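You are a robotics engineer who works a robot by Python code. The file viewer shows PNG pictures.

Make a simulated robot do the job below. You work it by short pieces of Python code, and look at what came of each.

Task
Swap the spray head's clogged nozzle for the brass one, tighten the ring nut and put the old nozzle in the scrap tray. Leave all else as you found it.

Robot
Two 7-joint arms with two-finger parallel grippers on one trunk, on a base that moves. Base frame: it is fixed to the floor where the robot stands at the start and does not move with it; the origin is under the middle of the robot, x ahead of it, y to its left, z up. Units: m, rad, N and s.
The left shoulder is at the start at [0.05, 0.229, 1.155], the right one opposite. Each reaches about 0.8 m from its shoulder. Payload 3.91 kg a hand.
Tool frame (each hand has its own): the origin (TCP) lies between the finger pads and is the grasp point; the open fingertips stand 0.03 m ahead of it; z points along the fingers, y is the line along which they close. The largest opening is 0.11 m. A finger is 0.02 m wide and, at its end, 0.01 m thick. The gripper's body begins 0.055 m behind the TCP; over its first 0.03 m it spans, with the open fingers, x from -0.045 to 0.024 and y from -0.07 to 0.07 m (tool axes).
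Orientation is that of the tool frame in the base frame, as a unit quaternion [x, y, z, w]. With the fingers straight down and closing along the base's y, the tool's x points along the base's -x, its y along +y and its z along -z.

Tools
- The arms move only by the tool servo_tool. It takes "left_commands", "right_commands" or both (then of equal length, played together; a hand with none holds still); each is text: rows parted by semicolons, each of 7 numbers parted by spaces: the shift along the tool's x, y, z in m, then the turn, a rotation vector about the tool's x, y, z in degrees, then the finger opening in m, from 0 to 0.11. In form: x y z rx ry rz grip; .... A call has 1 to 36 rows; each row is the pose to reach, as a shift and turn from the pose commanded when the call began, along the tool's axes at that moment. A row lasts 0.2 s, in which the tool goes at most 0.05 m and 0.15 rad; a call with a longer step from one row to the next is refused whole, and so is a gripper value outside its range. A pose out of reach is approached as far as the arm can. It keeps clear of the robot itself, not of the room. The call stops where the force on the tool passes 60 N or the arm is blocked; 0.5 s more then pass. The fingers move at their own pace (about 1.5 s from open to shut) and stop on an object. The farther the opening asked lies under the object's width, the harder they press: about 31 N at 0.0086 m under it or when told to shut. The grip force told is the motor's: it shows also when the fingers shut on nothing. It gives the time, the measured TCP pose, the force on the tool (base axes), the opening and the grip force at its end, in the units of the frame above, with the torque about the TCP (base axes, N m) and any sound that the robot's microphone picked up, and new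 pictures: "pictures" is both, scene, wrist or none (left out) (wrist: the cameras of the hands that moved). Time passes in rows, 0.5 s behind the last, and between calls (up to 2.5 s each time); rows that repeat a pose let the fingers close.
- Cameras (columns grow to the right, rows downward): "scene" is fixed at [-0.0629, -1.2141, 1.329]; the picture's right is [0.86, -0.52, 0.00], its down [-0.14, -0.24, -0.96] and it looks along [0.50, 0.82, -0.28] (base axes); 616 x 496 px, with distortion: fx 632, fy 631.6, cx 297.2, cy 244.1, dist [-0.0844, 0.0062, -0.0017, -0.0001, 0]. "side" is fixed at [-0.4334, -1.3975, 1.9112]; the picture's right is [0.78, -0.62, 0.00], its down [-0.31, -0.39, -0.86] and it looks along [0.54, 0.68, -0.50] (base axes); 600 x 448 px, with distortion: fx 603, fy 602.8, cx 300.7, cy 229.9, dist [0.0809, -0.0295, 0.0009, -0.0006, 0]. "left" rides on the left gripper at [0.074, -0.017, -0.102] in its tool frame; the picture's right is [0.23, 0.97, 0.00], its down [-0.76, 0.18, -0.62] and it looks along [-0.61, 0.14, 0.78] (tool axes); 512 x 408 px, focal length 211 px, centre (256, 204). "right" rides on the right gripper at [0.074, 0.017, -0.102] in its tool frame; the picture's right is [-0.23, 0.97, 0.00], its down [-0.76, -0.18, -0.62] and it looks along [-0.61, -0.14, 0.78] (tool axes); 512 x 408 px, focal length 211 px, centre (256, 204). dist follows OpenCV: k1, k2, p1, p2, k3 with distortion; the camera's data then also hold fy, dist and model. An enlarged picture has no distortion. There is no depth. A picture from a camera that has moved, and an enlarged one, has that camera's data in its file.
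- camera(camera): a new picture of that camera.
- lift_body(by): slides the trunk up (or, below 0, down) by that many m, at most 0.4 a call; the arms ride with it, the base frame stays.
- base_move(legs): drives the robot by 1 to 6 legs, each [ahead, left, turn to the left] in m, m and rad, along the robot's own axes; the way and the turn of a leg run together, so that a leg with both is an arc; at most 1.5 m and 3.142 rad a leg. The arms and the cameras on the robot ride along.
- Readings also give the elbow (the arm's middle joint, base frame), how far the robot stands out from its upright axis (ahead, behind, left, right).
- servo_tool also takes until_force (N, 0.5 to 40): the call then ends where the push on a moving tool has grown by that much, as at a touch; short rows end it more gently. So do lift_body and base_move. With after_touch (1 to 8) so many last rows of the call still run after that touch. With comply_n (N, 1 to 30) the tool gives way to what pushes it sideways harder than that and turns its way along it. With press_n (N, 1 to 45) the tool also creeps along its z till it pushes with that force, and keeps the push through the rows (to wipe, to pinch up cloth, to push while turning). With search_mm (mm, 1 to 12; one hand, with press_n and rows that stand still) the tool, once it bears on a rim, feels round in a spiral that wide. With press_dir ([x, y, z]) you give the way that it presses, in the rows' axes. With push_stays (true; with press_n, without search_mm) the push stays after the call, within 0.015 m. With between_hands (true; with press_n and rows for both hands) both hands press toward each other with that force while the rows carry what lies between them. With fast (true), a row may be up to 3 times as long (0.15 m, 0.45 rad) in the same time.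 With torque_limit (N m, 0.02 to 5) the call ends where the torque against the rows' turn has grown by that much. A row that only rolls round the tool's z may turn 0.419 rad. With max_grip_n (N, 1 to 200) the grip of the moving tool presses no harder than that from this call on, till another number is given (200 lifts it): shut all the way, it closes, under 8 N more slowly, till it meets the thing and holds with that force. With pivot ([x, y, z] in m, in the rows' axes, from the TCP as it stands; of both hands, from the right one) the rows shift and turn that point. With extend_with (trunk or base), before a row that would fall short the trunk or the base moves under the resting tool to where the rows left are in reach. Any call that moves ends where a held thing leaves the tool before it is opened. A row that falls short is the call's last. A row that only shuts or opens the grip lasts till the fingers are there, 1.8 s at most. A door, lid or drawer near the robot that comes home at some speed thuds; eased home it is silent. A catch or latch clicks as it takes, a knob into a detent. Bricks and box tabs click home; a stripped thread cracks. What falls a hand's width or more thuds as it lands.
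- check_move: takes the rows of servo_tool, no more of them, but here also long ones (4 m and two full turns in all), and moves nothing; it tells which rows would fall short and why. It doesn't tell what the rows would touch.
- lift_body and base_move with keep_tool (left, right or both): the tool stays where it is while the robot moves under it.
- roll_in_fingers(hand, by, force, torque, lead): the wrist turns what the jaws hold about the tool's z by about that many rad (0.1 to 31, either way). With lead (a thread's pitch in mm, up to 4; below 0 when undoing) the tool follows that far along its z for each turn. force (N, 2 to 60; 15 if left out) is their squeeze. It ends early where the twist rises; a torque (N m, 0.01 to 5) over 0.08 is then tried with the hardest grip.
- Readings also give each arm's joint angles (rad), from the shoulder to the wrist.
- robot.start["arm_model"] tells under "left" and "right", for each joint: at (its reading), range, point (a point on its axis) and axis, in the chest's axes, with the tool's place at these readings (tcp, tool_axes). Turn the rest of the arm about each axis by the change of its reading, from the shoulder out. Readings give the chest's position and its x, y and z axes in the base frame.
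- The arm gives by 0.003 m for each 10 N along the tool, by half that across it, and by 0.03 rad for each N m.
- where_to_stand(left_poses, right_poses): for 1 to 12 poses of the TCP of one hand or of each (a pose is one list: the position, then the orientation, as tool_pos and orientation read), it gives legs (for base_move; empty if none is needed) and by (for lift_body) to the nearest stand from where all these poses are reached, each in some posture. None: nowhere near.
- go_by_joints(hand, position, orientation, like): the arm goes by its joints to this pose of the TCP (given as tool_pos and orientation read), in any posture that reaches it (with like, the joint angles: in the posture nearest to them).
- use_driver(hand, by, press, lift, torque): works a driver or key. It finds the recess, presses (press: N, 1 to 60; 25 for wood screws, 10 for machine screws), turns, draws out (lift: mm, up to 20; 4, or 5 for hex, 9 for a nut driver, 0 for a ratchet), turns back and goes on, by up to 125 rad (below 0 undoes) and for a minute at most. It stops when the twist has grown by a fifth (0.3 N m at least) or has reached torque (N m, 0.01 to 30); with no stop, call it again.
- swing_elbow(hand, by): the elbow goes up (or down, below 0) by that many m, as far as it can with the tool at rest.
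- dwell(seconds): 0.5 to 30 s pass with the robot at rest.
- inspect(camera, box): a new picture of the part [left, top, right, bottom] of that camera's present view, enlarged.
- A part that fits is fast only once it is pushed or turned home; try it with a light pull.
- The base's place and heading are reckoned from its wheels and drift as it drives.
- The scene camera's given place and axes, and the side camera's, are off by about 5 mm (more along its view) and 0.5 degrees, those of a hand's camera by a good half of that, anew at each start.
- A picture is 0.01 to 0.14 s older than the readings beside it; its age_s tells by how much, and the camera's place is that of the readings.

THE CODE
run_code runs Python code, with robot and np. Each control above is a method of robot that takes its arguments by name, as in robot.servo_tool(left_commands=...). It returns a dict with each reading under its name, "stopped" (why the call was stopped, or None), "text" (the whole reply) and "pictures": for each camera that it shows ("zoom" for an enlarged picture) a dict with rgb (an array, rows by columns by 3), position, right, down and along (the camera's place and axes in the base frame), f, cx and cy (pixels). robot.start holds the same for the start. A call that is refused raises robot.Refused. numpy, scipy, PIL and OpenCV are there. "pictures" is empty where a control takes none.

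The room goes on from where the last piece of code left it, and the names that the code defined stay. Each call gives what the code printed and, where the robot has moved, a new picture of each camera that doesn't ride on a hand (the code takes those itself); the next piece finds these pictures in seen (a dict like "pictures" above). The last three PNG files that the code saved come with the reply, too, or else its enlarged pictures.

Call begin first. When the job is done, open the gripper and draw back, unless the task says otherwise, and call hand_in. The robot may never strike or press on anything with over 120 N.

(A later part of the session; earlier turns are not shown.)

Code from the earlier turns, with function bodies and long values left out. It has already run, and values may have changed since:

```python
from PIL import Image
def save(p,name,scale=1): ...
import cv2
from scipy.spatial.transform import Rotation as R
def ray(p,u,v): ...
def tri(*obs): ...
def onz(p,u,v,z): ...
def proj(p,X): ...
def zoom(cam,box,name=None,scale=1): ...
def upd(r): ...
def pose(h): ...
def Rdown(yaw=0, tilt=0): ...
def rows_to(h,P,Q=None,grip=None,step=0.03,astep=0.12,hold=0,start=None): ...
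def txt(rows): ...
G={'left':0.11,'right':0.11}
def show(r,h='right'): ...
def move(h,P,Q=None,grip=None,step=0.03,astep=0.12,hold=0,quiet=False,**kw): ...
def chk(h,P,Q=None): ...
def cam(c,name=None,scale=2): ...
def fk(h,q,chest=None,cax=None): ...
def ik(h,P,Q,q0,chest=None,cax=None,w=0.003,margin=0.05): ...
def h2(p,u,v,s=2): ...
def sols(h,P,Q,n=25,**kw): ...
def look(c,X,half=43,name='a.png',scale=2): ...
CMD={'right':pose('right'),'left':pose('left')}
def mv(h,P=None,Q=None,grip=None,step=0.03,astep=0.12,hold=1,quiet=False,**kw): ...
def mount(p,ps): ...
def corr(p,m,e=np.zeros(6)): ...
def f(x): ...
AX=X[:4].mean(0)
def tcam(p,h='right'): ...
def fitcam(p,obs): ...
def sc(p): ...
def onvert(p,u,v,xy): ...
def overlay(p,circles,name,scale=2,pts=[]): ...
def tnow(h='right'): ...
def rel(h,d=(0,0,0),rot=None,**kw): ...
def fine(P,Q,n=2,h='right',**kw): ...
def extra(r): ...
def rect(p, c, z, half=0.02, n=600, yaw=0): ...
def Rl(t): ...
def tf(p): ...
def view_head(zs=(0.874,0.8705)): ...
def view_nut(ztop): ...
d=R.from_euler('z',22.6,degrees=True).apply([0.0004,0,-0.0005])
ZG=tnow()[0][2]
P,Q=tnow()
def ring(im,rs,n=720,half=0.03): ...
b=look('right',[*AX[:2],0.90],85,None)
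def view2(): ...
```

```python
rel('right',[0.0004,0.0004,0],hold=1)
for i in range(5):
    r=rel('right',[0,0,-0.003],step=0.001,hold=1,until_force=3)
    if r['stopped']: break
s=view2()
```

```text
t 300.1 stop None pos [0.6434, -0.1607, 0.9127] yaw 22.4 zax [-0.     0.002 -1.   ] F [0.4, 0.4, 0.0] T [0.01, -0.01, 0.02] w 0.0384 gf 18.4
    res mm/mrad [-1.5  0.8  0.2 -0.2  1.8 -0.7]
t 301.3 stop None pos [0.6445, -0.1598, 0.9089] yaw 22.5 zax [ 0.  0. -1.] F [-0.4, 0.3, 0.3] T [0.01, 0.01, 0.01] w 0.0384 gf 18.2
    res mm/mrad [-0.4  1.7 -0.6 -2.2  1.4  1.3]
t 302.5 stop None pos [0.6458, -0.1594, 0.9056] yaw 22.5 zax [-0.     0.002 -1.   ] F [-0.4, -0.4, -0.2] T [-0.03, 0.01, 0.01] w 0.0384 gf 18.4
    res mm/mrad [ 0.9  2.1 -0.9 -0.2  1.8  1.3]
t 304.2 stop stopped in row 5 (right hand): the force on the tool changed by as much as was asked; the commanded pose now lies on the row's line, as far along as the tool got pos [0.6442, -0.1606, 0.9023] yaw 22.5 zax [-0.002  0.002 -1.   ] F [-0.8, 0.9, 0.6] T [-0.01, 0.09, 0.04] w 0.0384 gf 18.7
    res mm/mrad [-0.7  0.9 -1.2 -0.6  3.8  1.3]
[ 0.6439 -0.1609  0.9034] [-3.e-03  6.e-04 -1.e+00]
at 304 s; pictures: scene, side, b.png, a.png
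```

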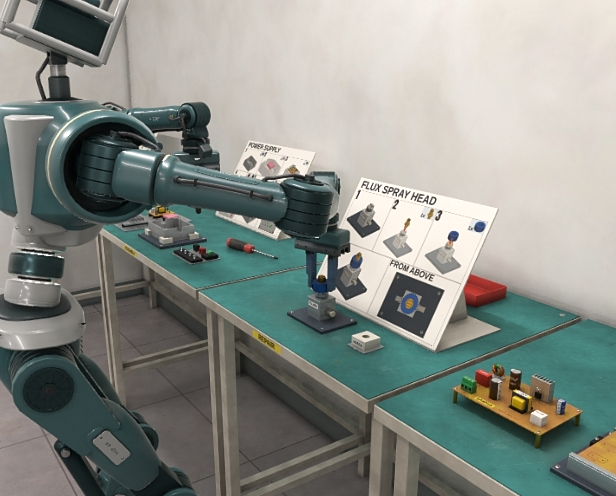

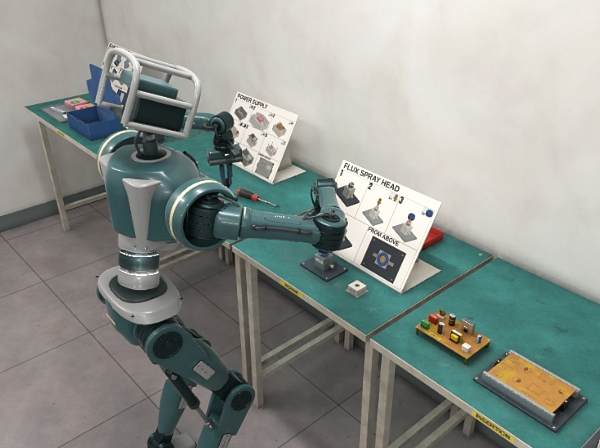

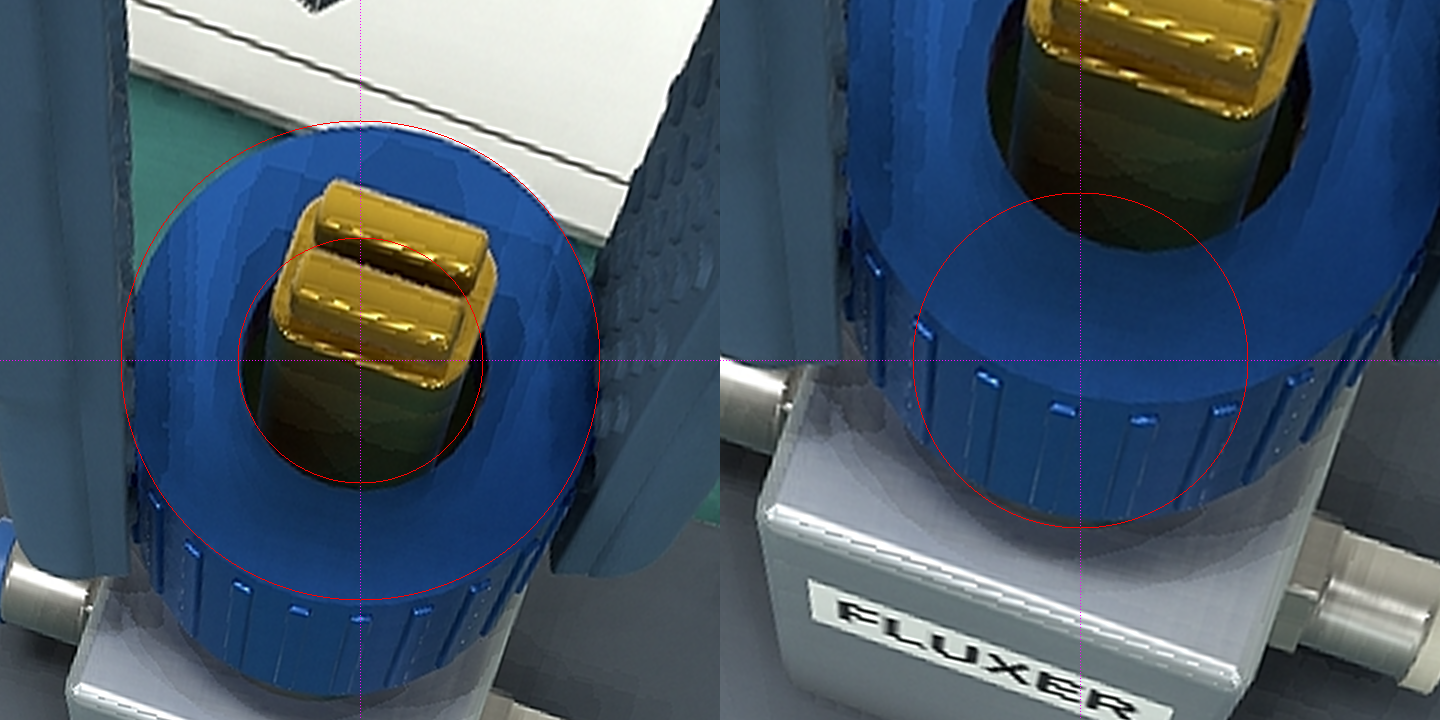

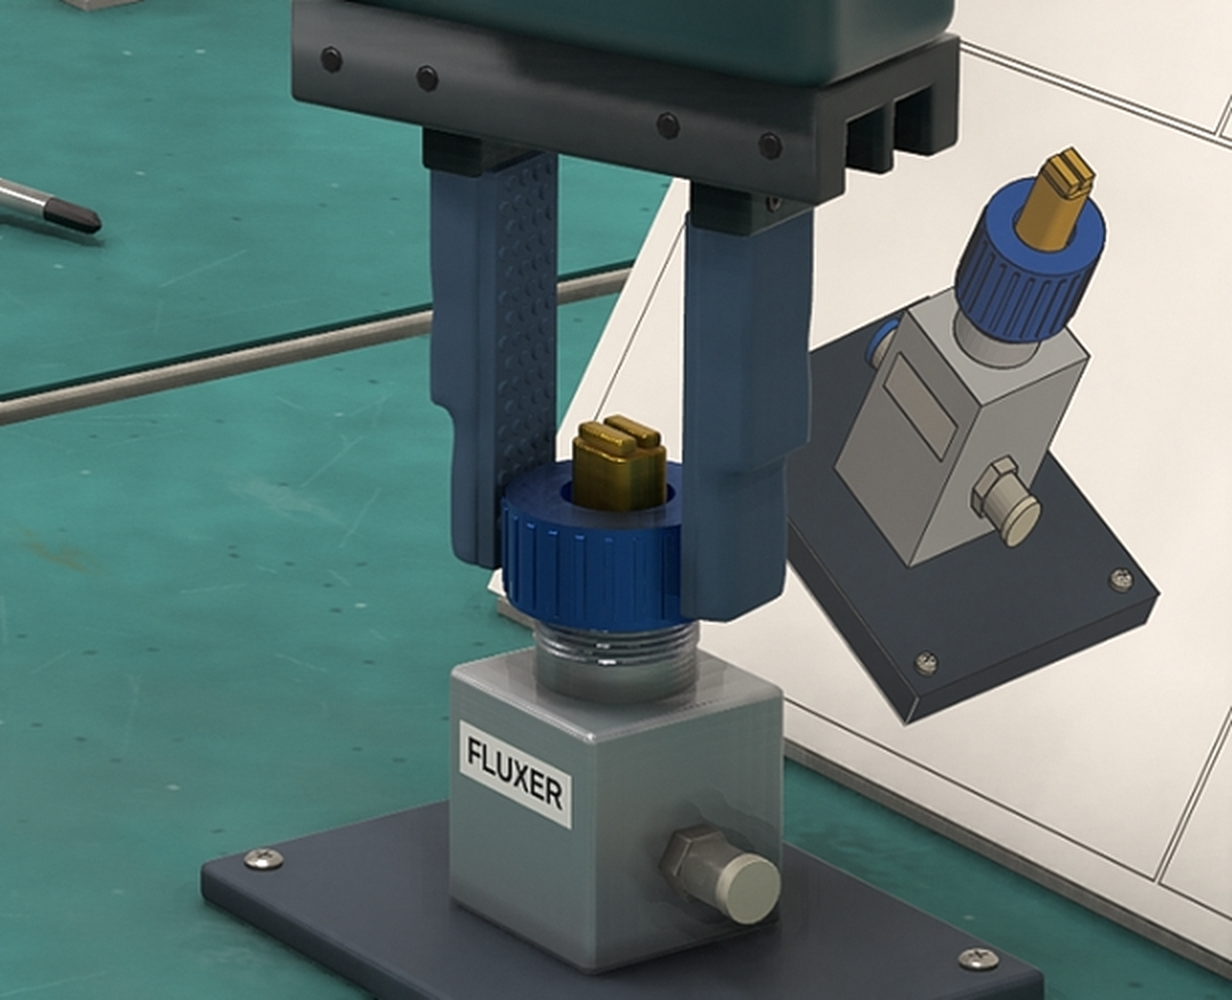

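```python
def roll(deg,n=None,lead=0.0,grip=0.0,hold=1,**kw):
    n=n or int(np.ceil(abs(deg)/8))
    rows=[[0,0,lead*deg/360*i/n,0,0,deg*i/n,grip] for i in range(1,n+1)];rows+=[rows[-1]]*hold
    r=upd(robot.servo_tool(right_commands=txt(rows),**kw));show(r);G['right']=grip;CMD['right']=pose('right');return r
tiles=[]
for i in range(4):
    r=roll(60,press_n=4,torque_limit=0.2)
    tiles.append(zoom('scene',[295,255,347,307])['rgb'])
    if r['stopped']: break
Image.fromarray(np.hstack([t[:,t.shape[1]//2-170:t.shape[1]//2+170] for t in tiles])).save('c.png')
s=view2()
```

```text
t 306.3 stop None pos [0.6442, -0.1607, 0.9021] yaw -37.6 zax [-0.001  0.003 -1.   ] F [-0.3, -0.4, 5.0] T [-0.02, 0.06, 0.01] w 0.0384 gf 18.5
t 308.4 stop None pos [0.6441, -0.1607, 0.9018] yaw -97.9 zax [ 0.003  0.005 -1.   ] F [-1.4, -0.3, 4.8] T [0.0, 0.03, 0.05] w 0.0384 gf 18.3
t 310.6 stop None pos [0.6455, -0.1616, 0.9013] yaw -157.6 zax [ 0.002  0.002 -1.   ] F [0.8, 0.3, 1.0] T [-0.01, 0.0, 0.08] w 0.0384 gf 18.0
t 312.7 stop None pos [0.6455, -0.1615, 0.901] yaw 142.6 zax [ 0. -0. -1.] F [0.3, 0.0, 2.9] T [0.0, 0.05, 0.01] w 0.0384 gf 18.8
[ 0.643  -0.1625  0.9019] [ 1.1e-03 -7.0e-04 -1.0e+00]
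at 313 s; pictures: scene, side, c.png, b.png, a.png
```

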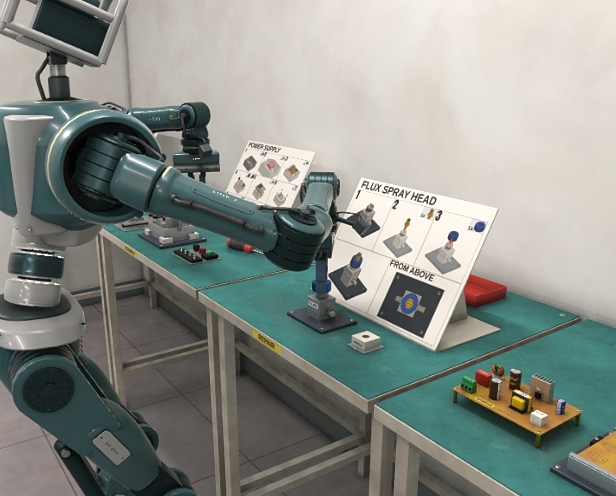

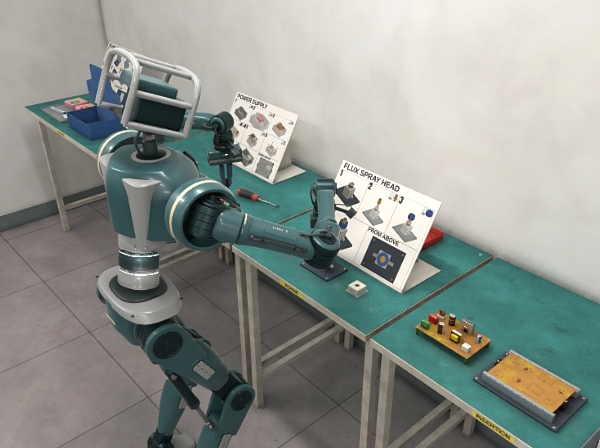

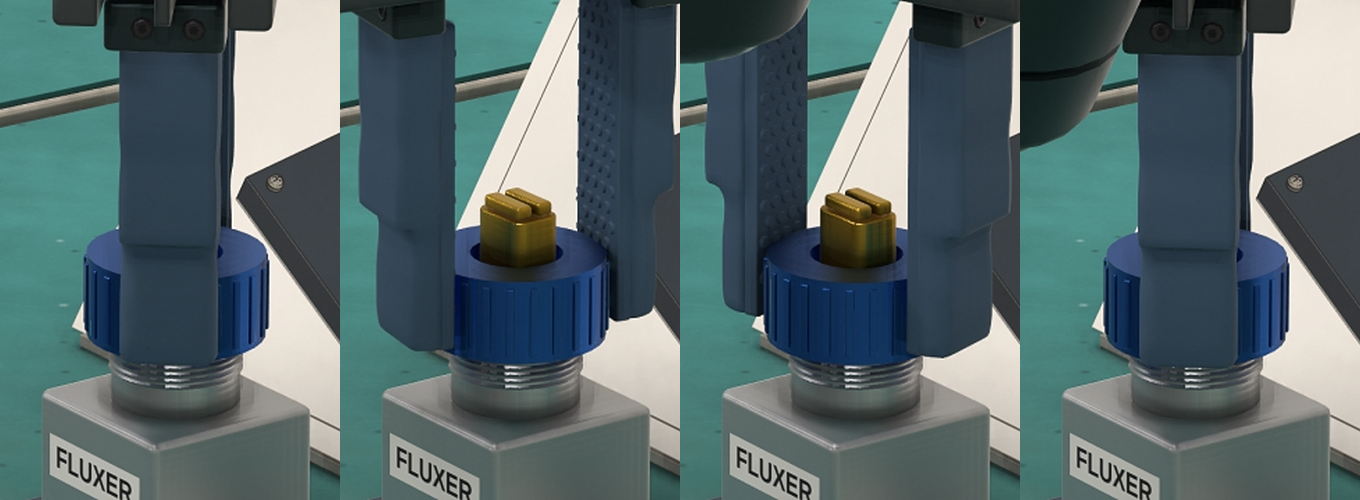

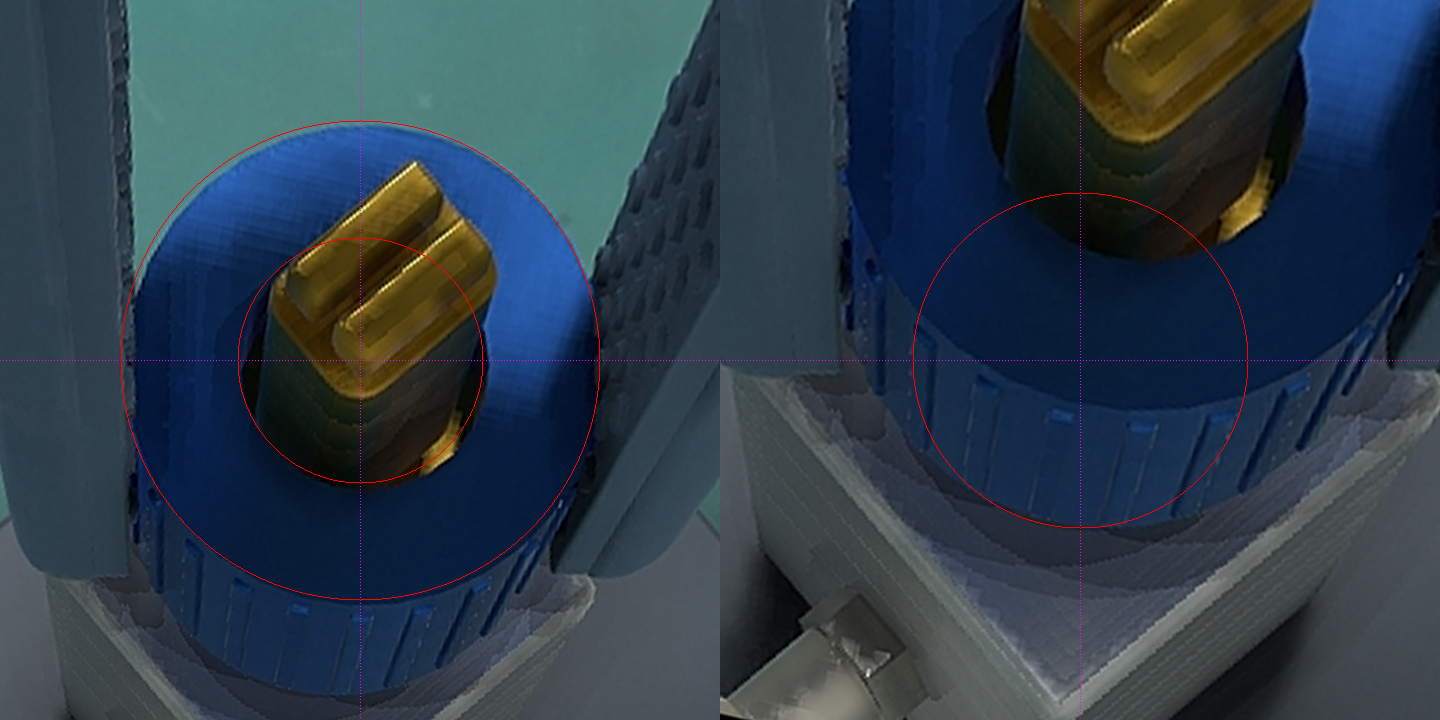

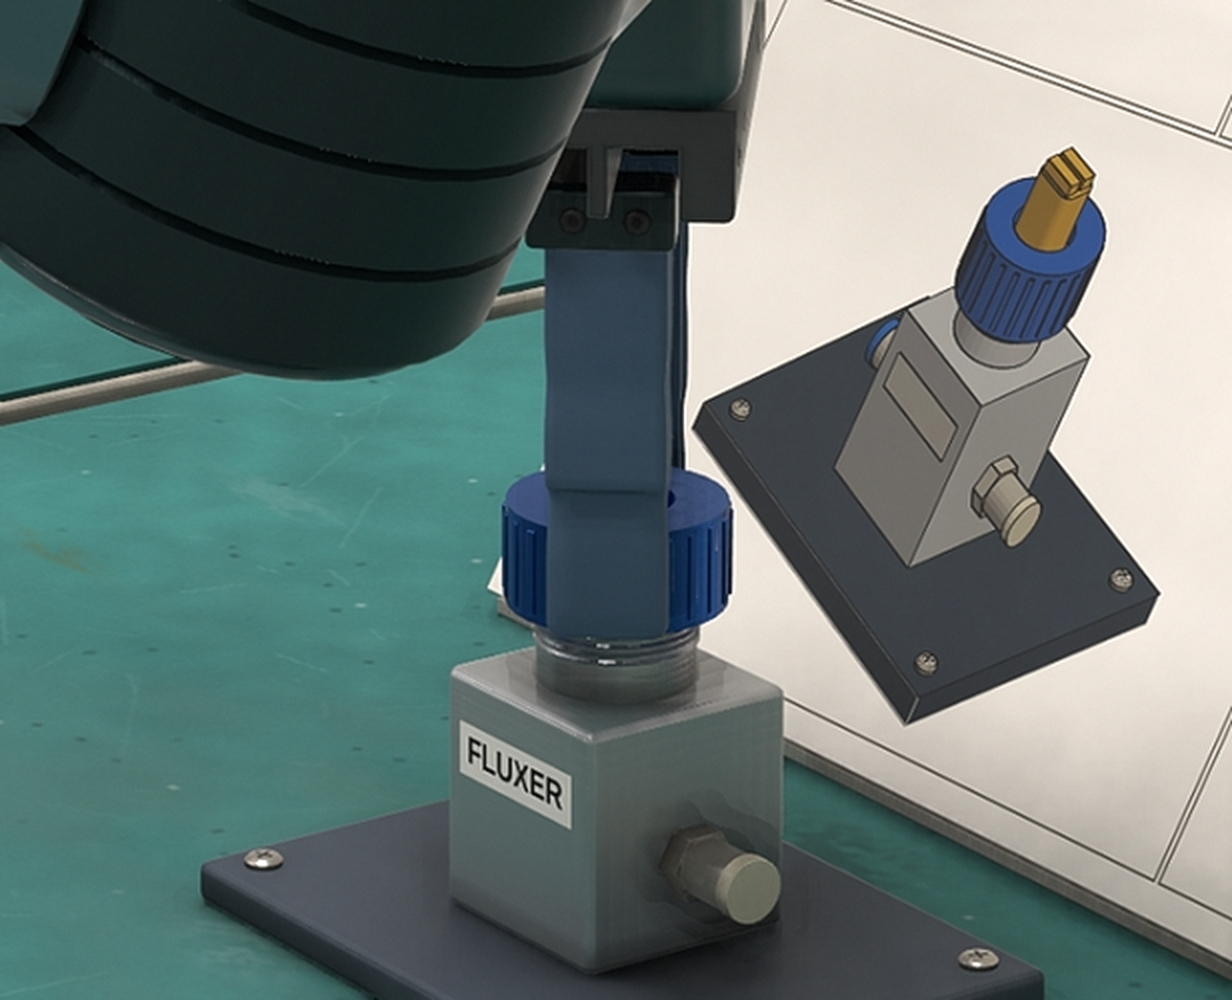

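```python
r=rel('right',[0,0,0.002],step=0.0005,hold=1,until_force=3)
mv('right',grip=0.054,hold=5)
r=roll(-200,n=20,grip=0.054)
r=upd(robot.swing_elbow(hand='right',by=0.08));show(r);CMD['right']=pose('right')
fine([*AX[:2],0.8995],Rdown(-17),n=2)
s=view2()
```

```text
t 314.1 stop stopped in row 4 (right hand): the force on the tool changed by as much as was asked; the commanded pose now lies on the row's line, as far along as the tool got pos [0.6455, -0.1616, 0.901] yaw 142.7 zax [ 0. -0. -1.] F [2.8, 2.1, 1.5] T [-0.02, -0.01, 0.03] w 0.0384 gf 18.3
    res mm/mrad [ 0.  -0.1 -2.   0.   0.   1.9]
t 315.7 stop None pos [0.6436, -0.1607, 0.9008] yaw 142.8 zax [-0.004  0.006 -1.   ] F [1.2, -0.1, 0.8] T [0.01, -0.01, 0.02] w 0.0542 gf 0.1
    res mm/mrad [-1.9  0.9 -0.2  5.7  4.4  2.5]
t 320.1 stop None pos [0.6442, -0.1612, 0.9016] yaw -17.1 zax [ 0.002 -0.    -1.   ] F [0.1, 0.1, -0.6] T [0.02, 0.03, -0.04] w 0.0542 gf 0.1
t 321.2 stop None pos [0.6441, -0.1613, 0.9012] yaw -17.5 zax [-0.002  0.    -1.   ] F [0.2, 0.5, -0.1] T [-0.02, 0.0, 0.02] w 0.0542 gf 0.1
err mm [-0.8  0.7  0.6] mrad [2.5 6.5 0.3]
[ 0.6429 -0.1606  0.9001] [-0.0065  0.0025 -1.    ]
at 323 s; pictures: scene, side, b.png, a.png
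```

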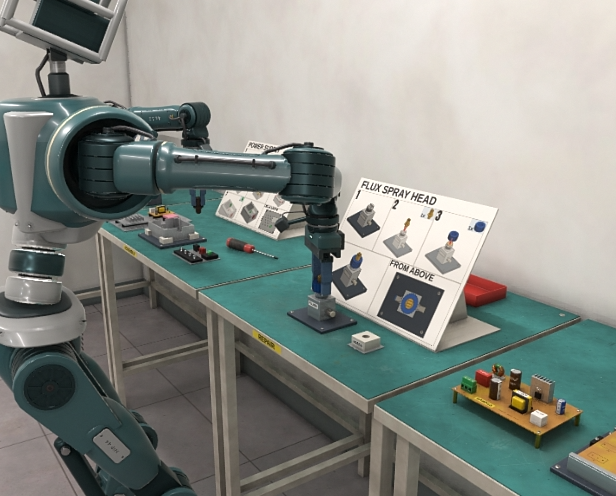

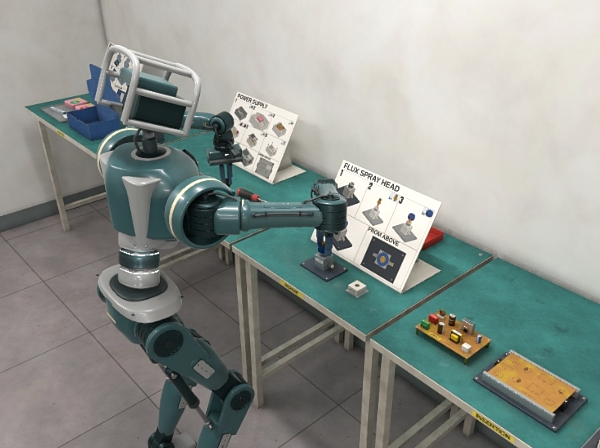

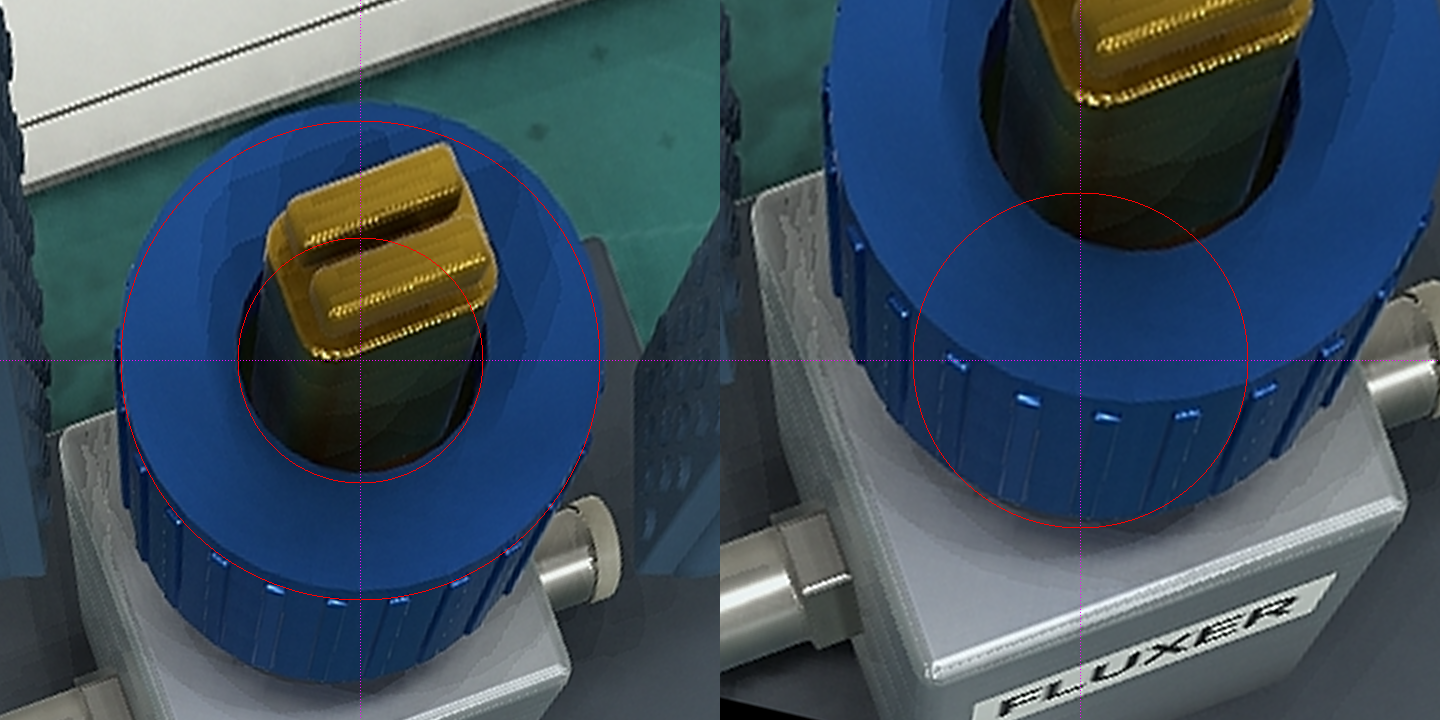

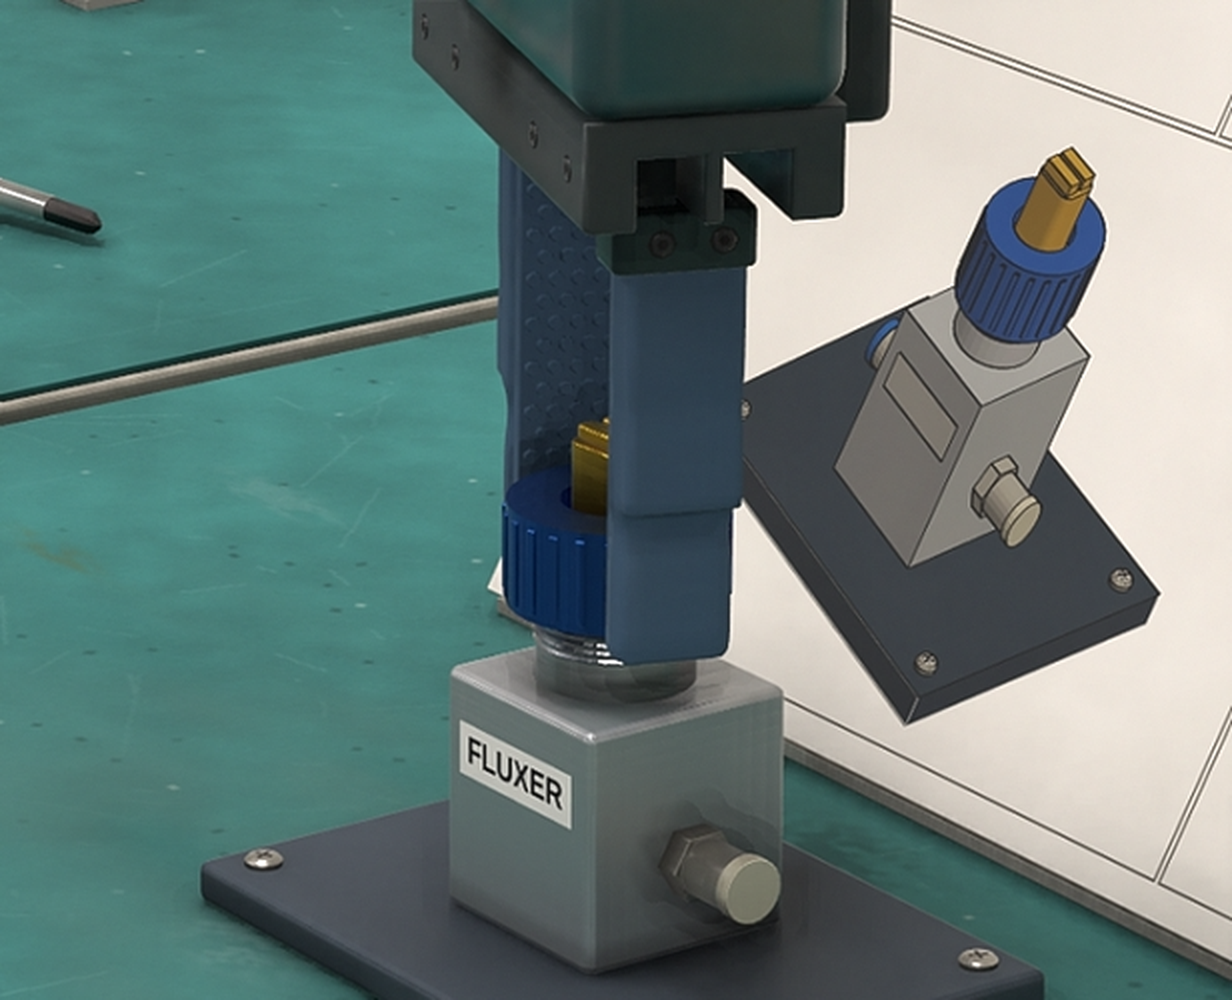

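```python
rel('right',[0.0003,-0.0003,0],rot=[-0.001,-0.004,0],hold=2)
TOT=240
def yawnow():
    m=pose('right')[1].as_matrix();return np.degrees(np.arctan2(-m[0,1],m[1,1]))
for k in range(4):
    mv('right',grip=0.0,hold=6,max_grip_n=22)
    y0=yawnow()
    r=roll(180,n=18,lead=0.0015,press_n=3,torque_limit=0.2)
    a=(y0-yawnow())%360;TOT+=a;print('turned',a,TOT)
    if r['stopped']: break
    mv('right',grip=0.054,hold=4,quiet=True)
    roll(-180,n=12,grip=0.054,hold=2)
s=view2()
```

```text
t 323.6 stop None pos [0.6448, -0.1631, 0.8998] yaw -17.0 zax [-0.    -0.002 -1.   ] F [0.0, -0.1, 0.3] T [0.0, -0.02, 0.03] w 0.0542 gf 0.1
    res mm/mrad [ 1.  -1.3  0.1 -4.1  1.1  0.3]
t 325.8 stop None pos [0.6443, -0.1604, 0.8992] yaw -16.9 zax [ 0.     0.002 -1.   ] F [2.0, 1.7, 0.4] T [-0.07, 0.01, -0.03] w 0.0392 gf 18.4
    res mm/mrad [ 0.5  1.4 -0.5 -0.1  0.5  2.3]
t 329.9 stop None pos [0.6448, -0.1614, 0.8984] yaw 162.6 zax [ 0.002 -0.    -1.   ] F [2.3, 3.5, 1.8] T [-0.01, 0.05, 0.06] w 0.0392 gf 18.3
turned 180.47044841788534 420.47044841788534
t 334.5 stop None pos [0.6443, -0.1612, 0.8971] yaw -17.0 zax [ 0.002  0.002 -1.   ] F [-0.3, 0.4, -0.1] T [-0.01, 0.02, 0.01] w 0.0544 gf 0.1
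t 336.7 stop None pos [0.6445, -0.161, 0.8972] yaw -17.0 zax [ 0.003  0.004 -1.   ] F [1.9, 2.9, 0.2] T [-0.01, -0.02, -0.04] w 0.0394 gf 17.8
    res mm/mrad [ 0.2  0.2  0.1  2.  -0.3  0. ]
t 340.8 stop None pos [0.6453, -0.1601, 0.8971] yaw 163.0 zax [ 0.009  0.003 -1.   ] F [5.6, 0.9, 1.9] T [-0.13, -0.1, 0.03] w 0.0394 gf 18.1
turned 179.99909101213518 600.4695394300205
t 345.5 stop None pos [0.6439, -0.1611, 0.8963] yaw -16.9 zax [-0.004  0.003 -1.   ] F [-0.4, 0.4, -0.2] T [0.01, 0.0, 0.02] w 0.0543 gf 0.1
t 347.7 stop None pos [0.6441, -0.1606, 0.8963] yaw -16.9 zax [-0.002  0.002 -1.   ] F [0.3, -0.3, -0.2] T [-0.01, 0.01, -0.01] w 0.0391 gf 18.6
    res mm/mrad [ 0.2  0.5  0.  -0.3 -2.  -0. ]
t 351.7 stop None pos [0.6466, -0.1613, 0.8942] yaw 162.8 zax [ 0.008  0.001 -1.   ] F [5.2, -0.8, 3.1] T [-0.15, -0.04, 0.03] w 0.0391 gf 18.1
turned 180.33913221117427 780.8086716411948
t 356.4 stop None pos [0.6428, -0.1606, 0.894] yaw -17.0 zax [-0.001  0.006 -1.   ] F [0.1, 0.4, 0.0] T [0.0, -0.02, 0.0] w 0.054 gf 0.1
t 358.6 stop None pos [0.6415, -0.1599, 0.8949] yaw -17.0 zax [-0.001  0.006 -1.   ] F [1.8, 3.1, 0.6] T [0.01, 0.01, 0.01] w 0.0388 gf 20.2
    res mm/mrad [-1.3  0.7  0.9  0.   0.   0. ]
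t 362.7 stop None pos [0.6457, -0.1617, 0.8929] yaw 163.0 zax [ 0.01  -0.001 -1.   ] F [10.6, 0.2, 1.7] T [-0.17, -0.12, 0.02] w 0.0387 gf 20.4
turned 179.9991178193573 960.8077894605522
t 367.4 stop None pos [0.6429, -0.1605, 0.8911] yaw -17.1 zax [-0.004  0.003 -1.   ] F [0.4, 0.6, 1.1] T [0.03, 0.02, 0.02] w 0.0542 gf 0.0
[ 0.6411 -0.1592  0.8897] [-0.005   0.0034 -1.    ]
at 367 s; pictures: scene, side, b.png, a.png
```

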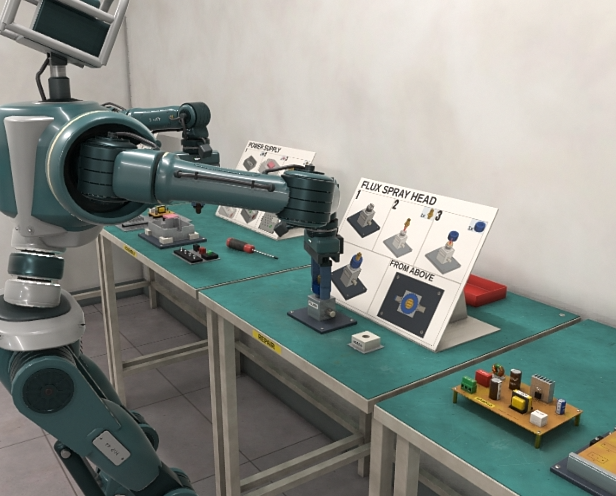

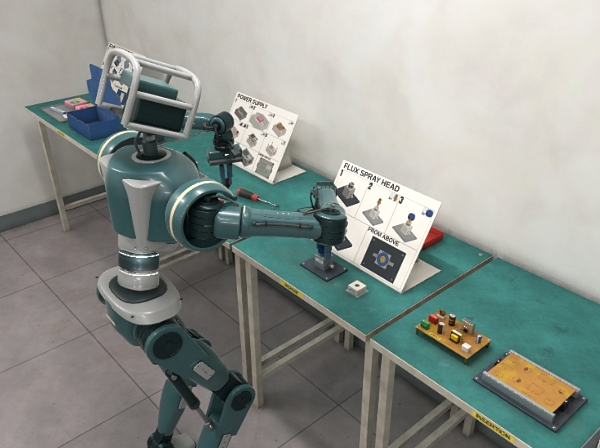

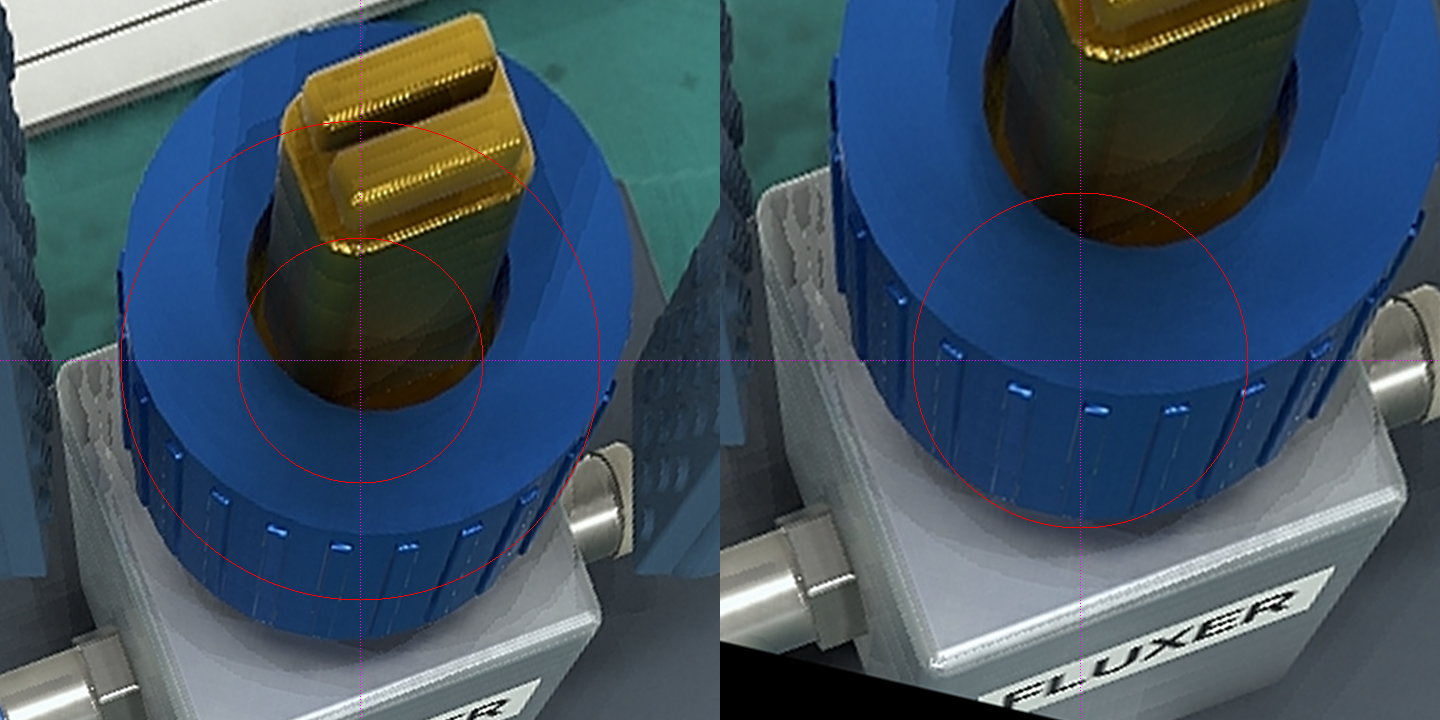

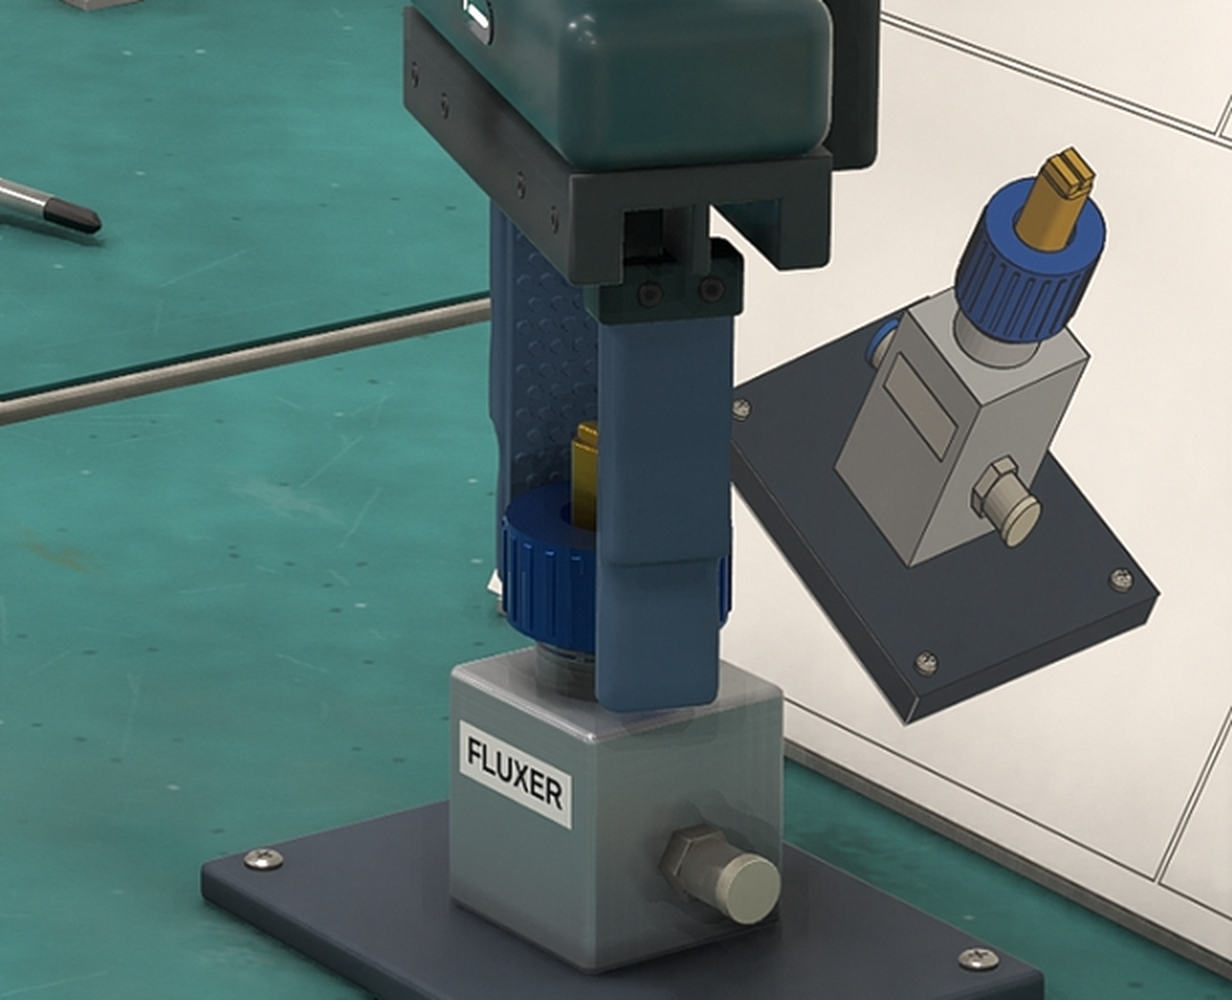

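```python
rel('right',[0.002,-0.001,0.005],rot=[-0.003,-0.004,0],hold=3)
print(tnow()[0])
mv('right',grip=0.0,hold=6,max_grip_n=200)
for k in range(12):
    y0=yawnow()
    r=roll(15,n=3,lead=0.0015,torque_limit=0.3)
    a=(y0-yawnow()+180)%360-180;TOT+=a
    if r['stopped'] or r['right_torque'][2]>0.25: break
print(TOT)
s=view2()
```

```text
t 368.3 stop None pos [0.6444, -0.1622, 0.8955] yaw -17.1 zax [ 0.004 -0.003 -1.   ] F [-0.2, 0.2, 0.8] T [0.03, 0.02, 0.0] w 0.0542 gf 0.2
    res mm/mrad [-0.5 -0.7 -0.6 -2.1 -3.3  0. ]
[ 0.64315249 -0.16035067  0.89598805]
t 370.3 stop None pos [0.6446, -0.1618, 0.8954] yaw -17.1 zax [ 0.004 -0.001 -1.   ] F [0.4, 0.0, 0.0] T [-0.02, -0.02, 0.0] w 0.0387 gf 30.9
    res mm/mrad [-0.3 -0.3 -0.7 -0.2 -3.6  0. ]
t 371.3 stop None pos [0.6446, -0.1617, 0.8954] yaw -31.8 zax [ 0.004 -0.001 -1.   ] F [2.3, 2.6, -0.2] T [-0.05, 0.0, 0.01] w 0.0387 gf 30.8
t 372.3 stop None pos [0.6455, -0.1608, 0.8949] yaw -46.9 zax [ 0.006 -0.002 -1.   ] F [1.5, 2.5, -0.4] T [0.01, 0.01, 0.08] w 0.0387 gf 30.5
t 373.2 stop None pos [0.6455, -0.1608, 0.8948] yaw -62.1 zax [ 0.001 -0.003 -1.   ] F [1.2, 2.6, -0.4] T [-0.01, 0.02, 0.03] w 0.0387 gf 30.6
t 374.1 stop None pos [0.6456, -0.1607, 0.8948] yaw -76.9 zax [ 0.    -0.003 -1.   ] F [1.4, 1.8, -0.2] T [-0.02, 0.05, 0.02] w 0.0387 gf 30.5
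t 375.1 stop None pos [0.6458, -0.1607, 0.8947] yaw -91.9 zax [-0.    -0.003 -1.   ] F [-1.1, 3.7, 0.4] T [-0.04, 0.04, 0.04] w 0.0387 gf 30.9
t 376.0 stop None pos [0.6458, -0.1609, 0.8947] yaw -106.8 zax [ 0.002  0.004 -1.   ] F [1.7, 2.4, 0.2] T [0.03, 0.01, 0.05] w 0.0387 gf 30.6
t 376.9 stop None pos [0.6458, -0.1609, 0.8946] yaw -121.6 zax [ 0.004  0.005 -1.   ] F [2.4, 3.2, -0.1] T [0.14, -0.03, 0.22] w 0.0387 gf 30.7
t 377.8 stop None pos [0.6458, -0.1611, 0.8945] yaw -136.0 zax [ 0.006  0.    -1.   ] F [1.0, 2.4, 0.5] T [0.01, -0.01, 0.52] w 0.0388 gf 30.8
1079.6235510852123
[ 0.6446 -0.1614  0.8961] [ 0.0045  0.0023 -1.    ]
at 378 s; pictures: scene, side, b.png, a.png
```

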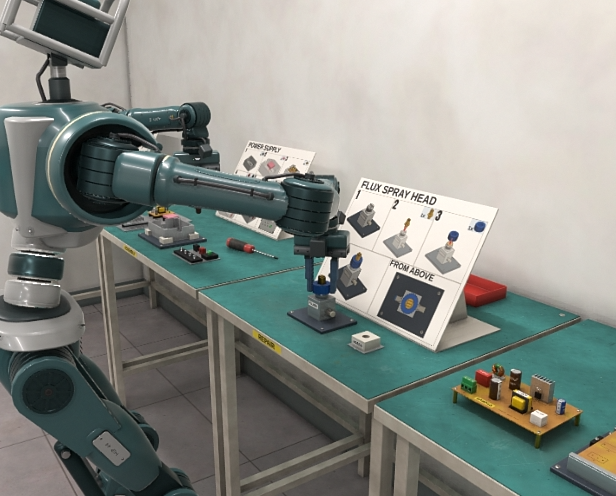

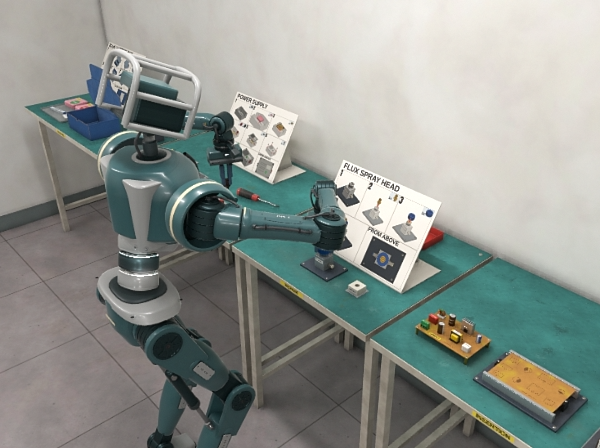

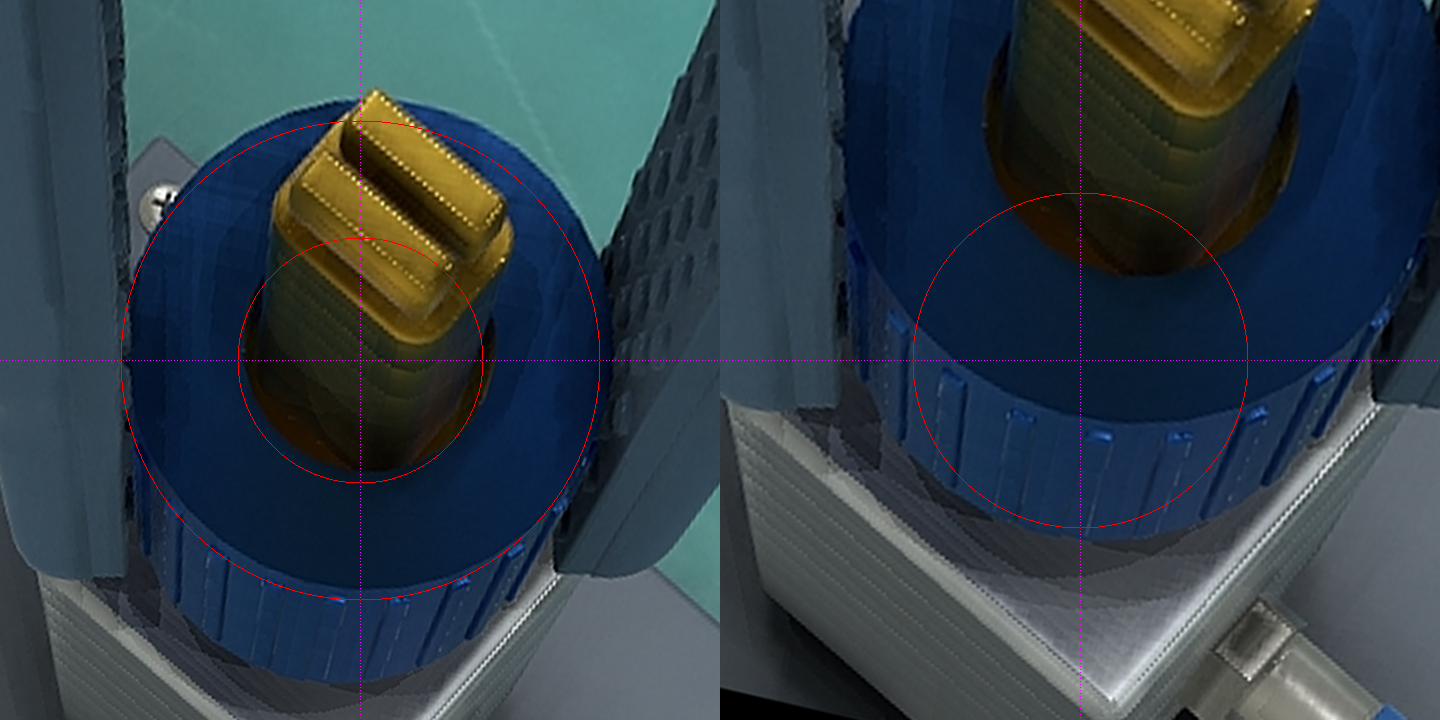

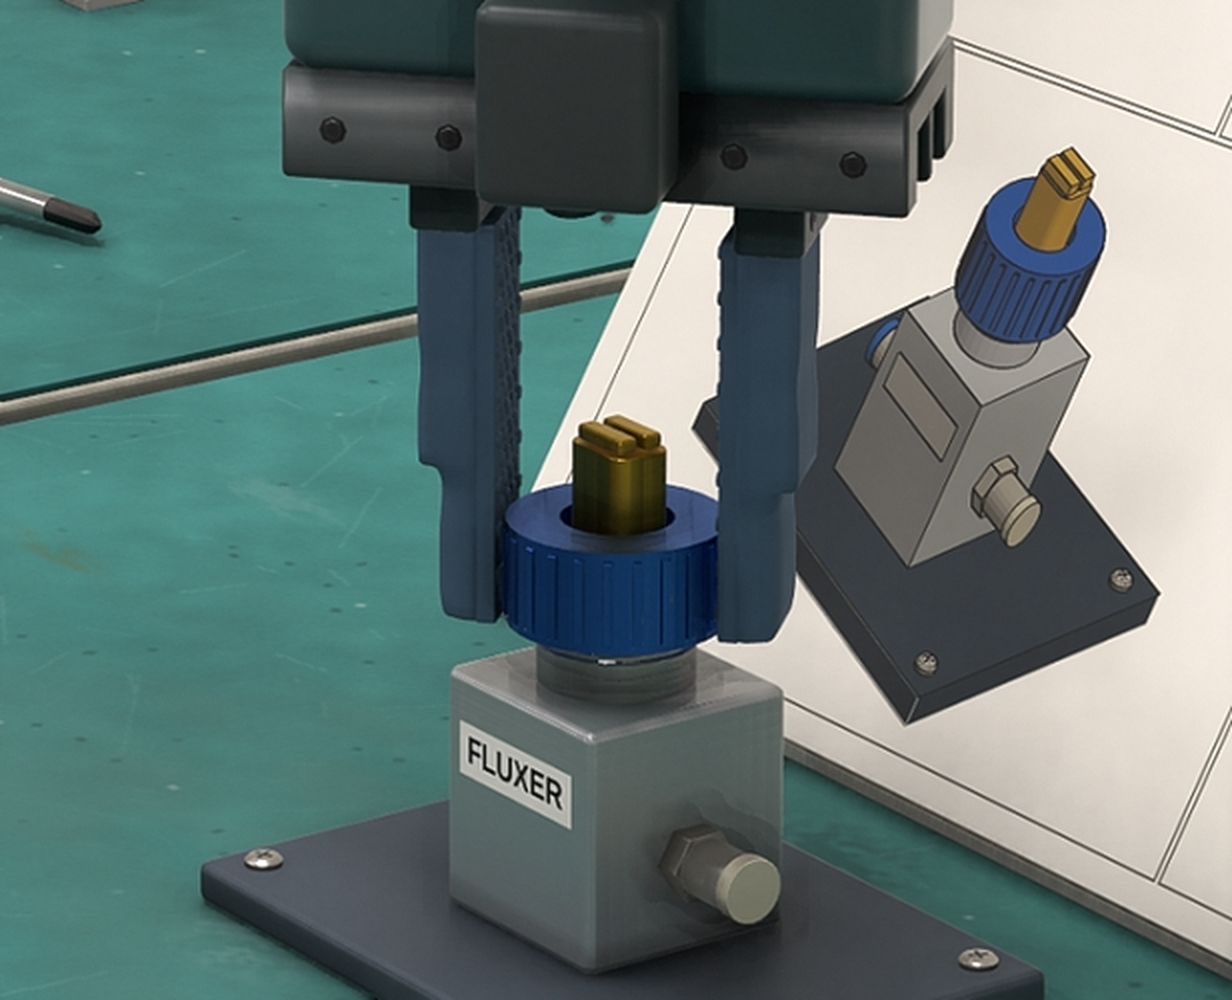

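```python
for k in range(3):
    r=roll(1.5,n=2,hold=2,torque_limit=0.3)
    if r['stopped'] or r['right_torque'][2]>0.66: break
r=upd(robot.dwell(seconds=0.6));show(r)
s=view2()
```

```text
t 378.6 stop None pos [0.6455, -0.1613, 0.8945] yaw -137.4 zax [ 0.003  0.003 -1.   ] F [-2.2, 1.5, 0.6] T [0.04, 0.01, 0.55] w 0.0388 gf 30.9
t 379.5 stop None pos [0.6441, -0.1606, 0.8944] yaw -139.0 zax [ 0.     0.004 -1.   ] F [-1.4, 3.8, -0.6] T [-0.02, 0.0, 0.48] w 0.0389 gf 31.5
t 380.4 stop None pos [0.6437, -0.161, 0.8944] yaw -140.7 zax [ 0.002  0.007 -1.   ] F [-2.1, 1.3, 0.4] T [0.02, -0.03, 0.46] w 0.0389 gf 30.7
t 381.0 stop None pos [0.6437, -0.1609, 0.8944] yaw -140.7 zax [ 0.002  0.007 -1.   ] F [-2.0, 1.8, 0.2] T [0.02, 0.01, 0.45] w 0.0389 gf 31.2
[ 0.6422 -0.1634  0.8951] [ 2.0e-04  5.8e-03 -1.0e+00]
at 381 s; pictures: scene, side, b.png, a.png
```

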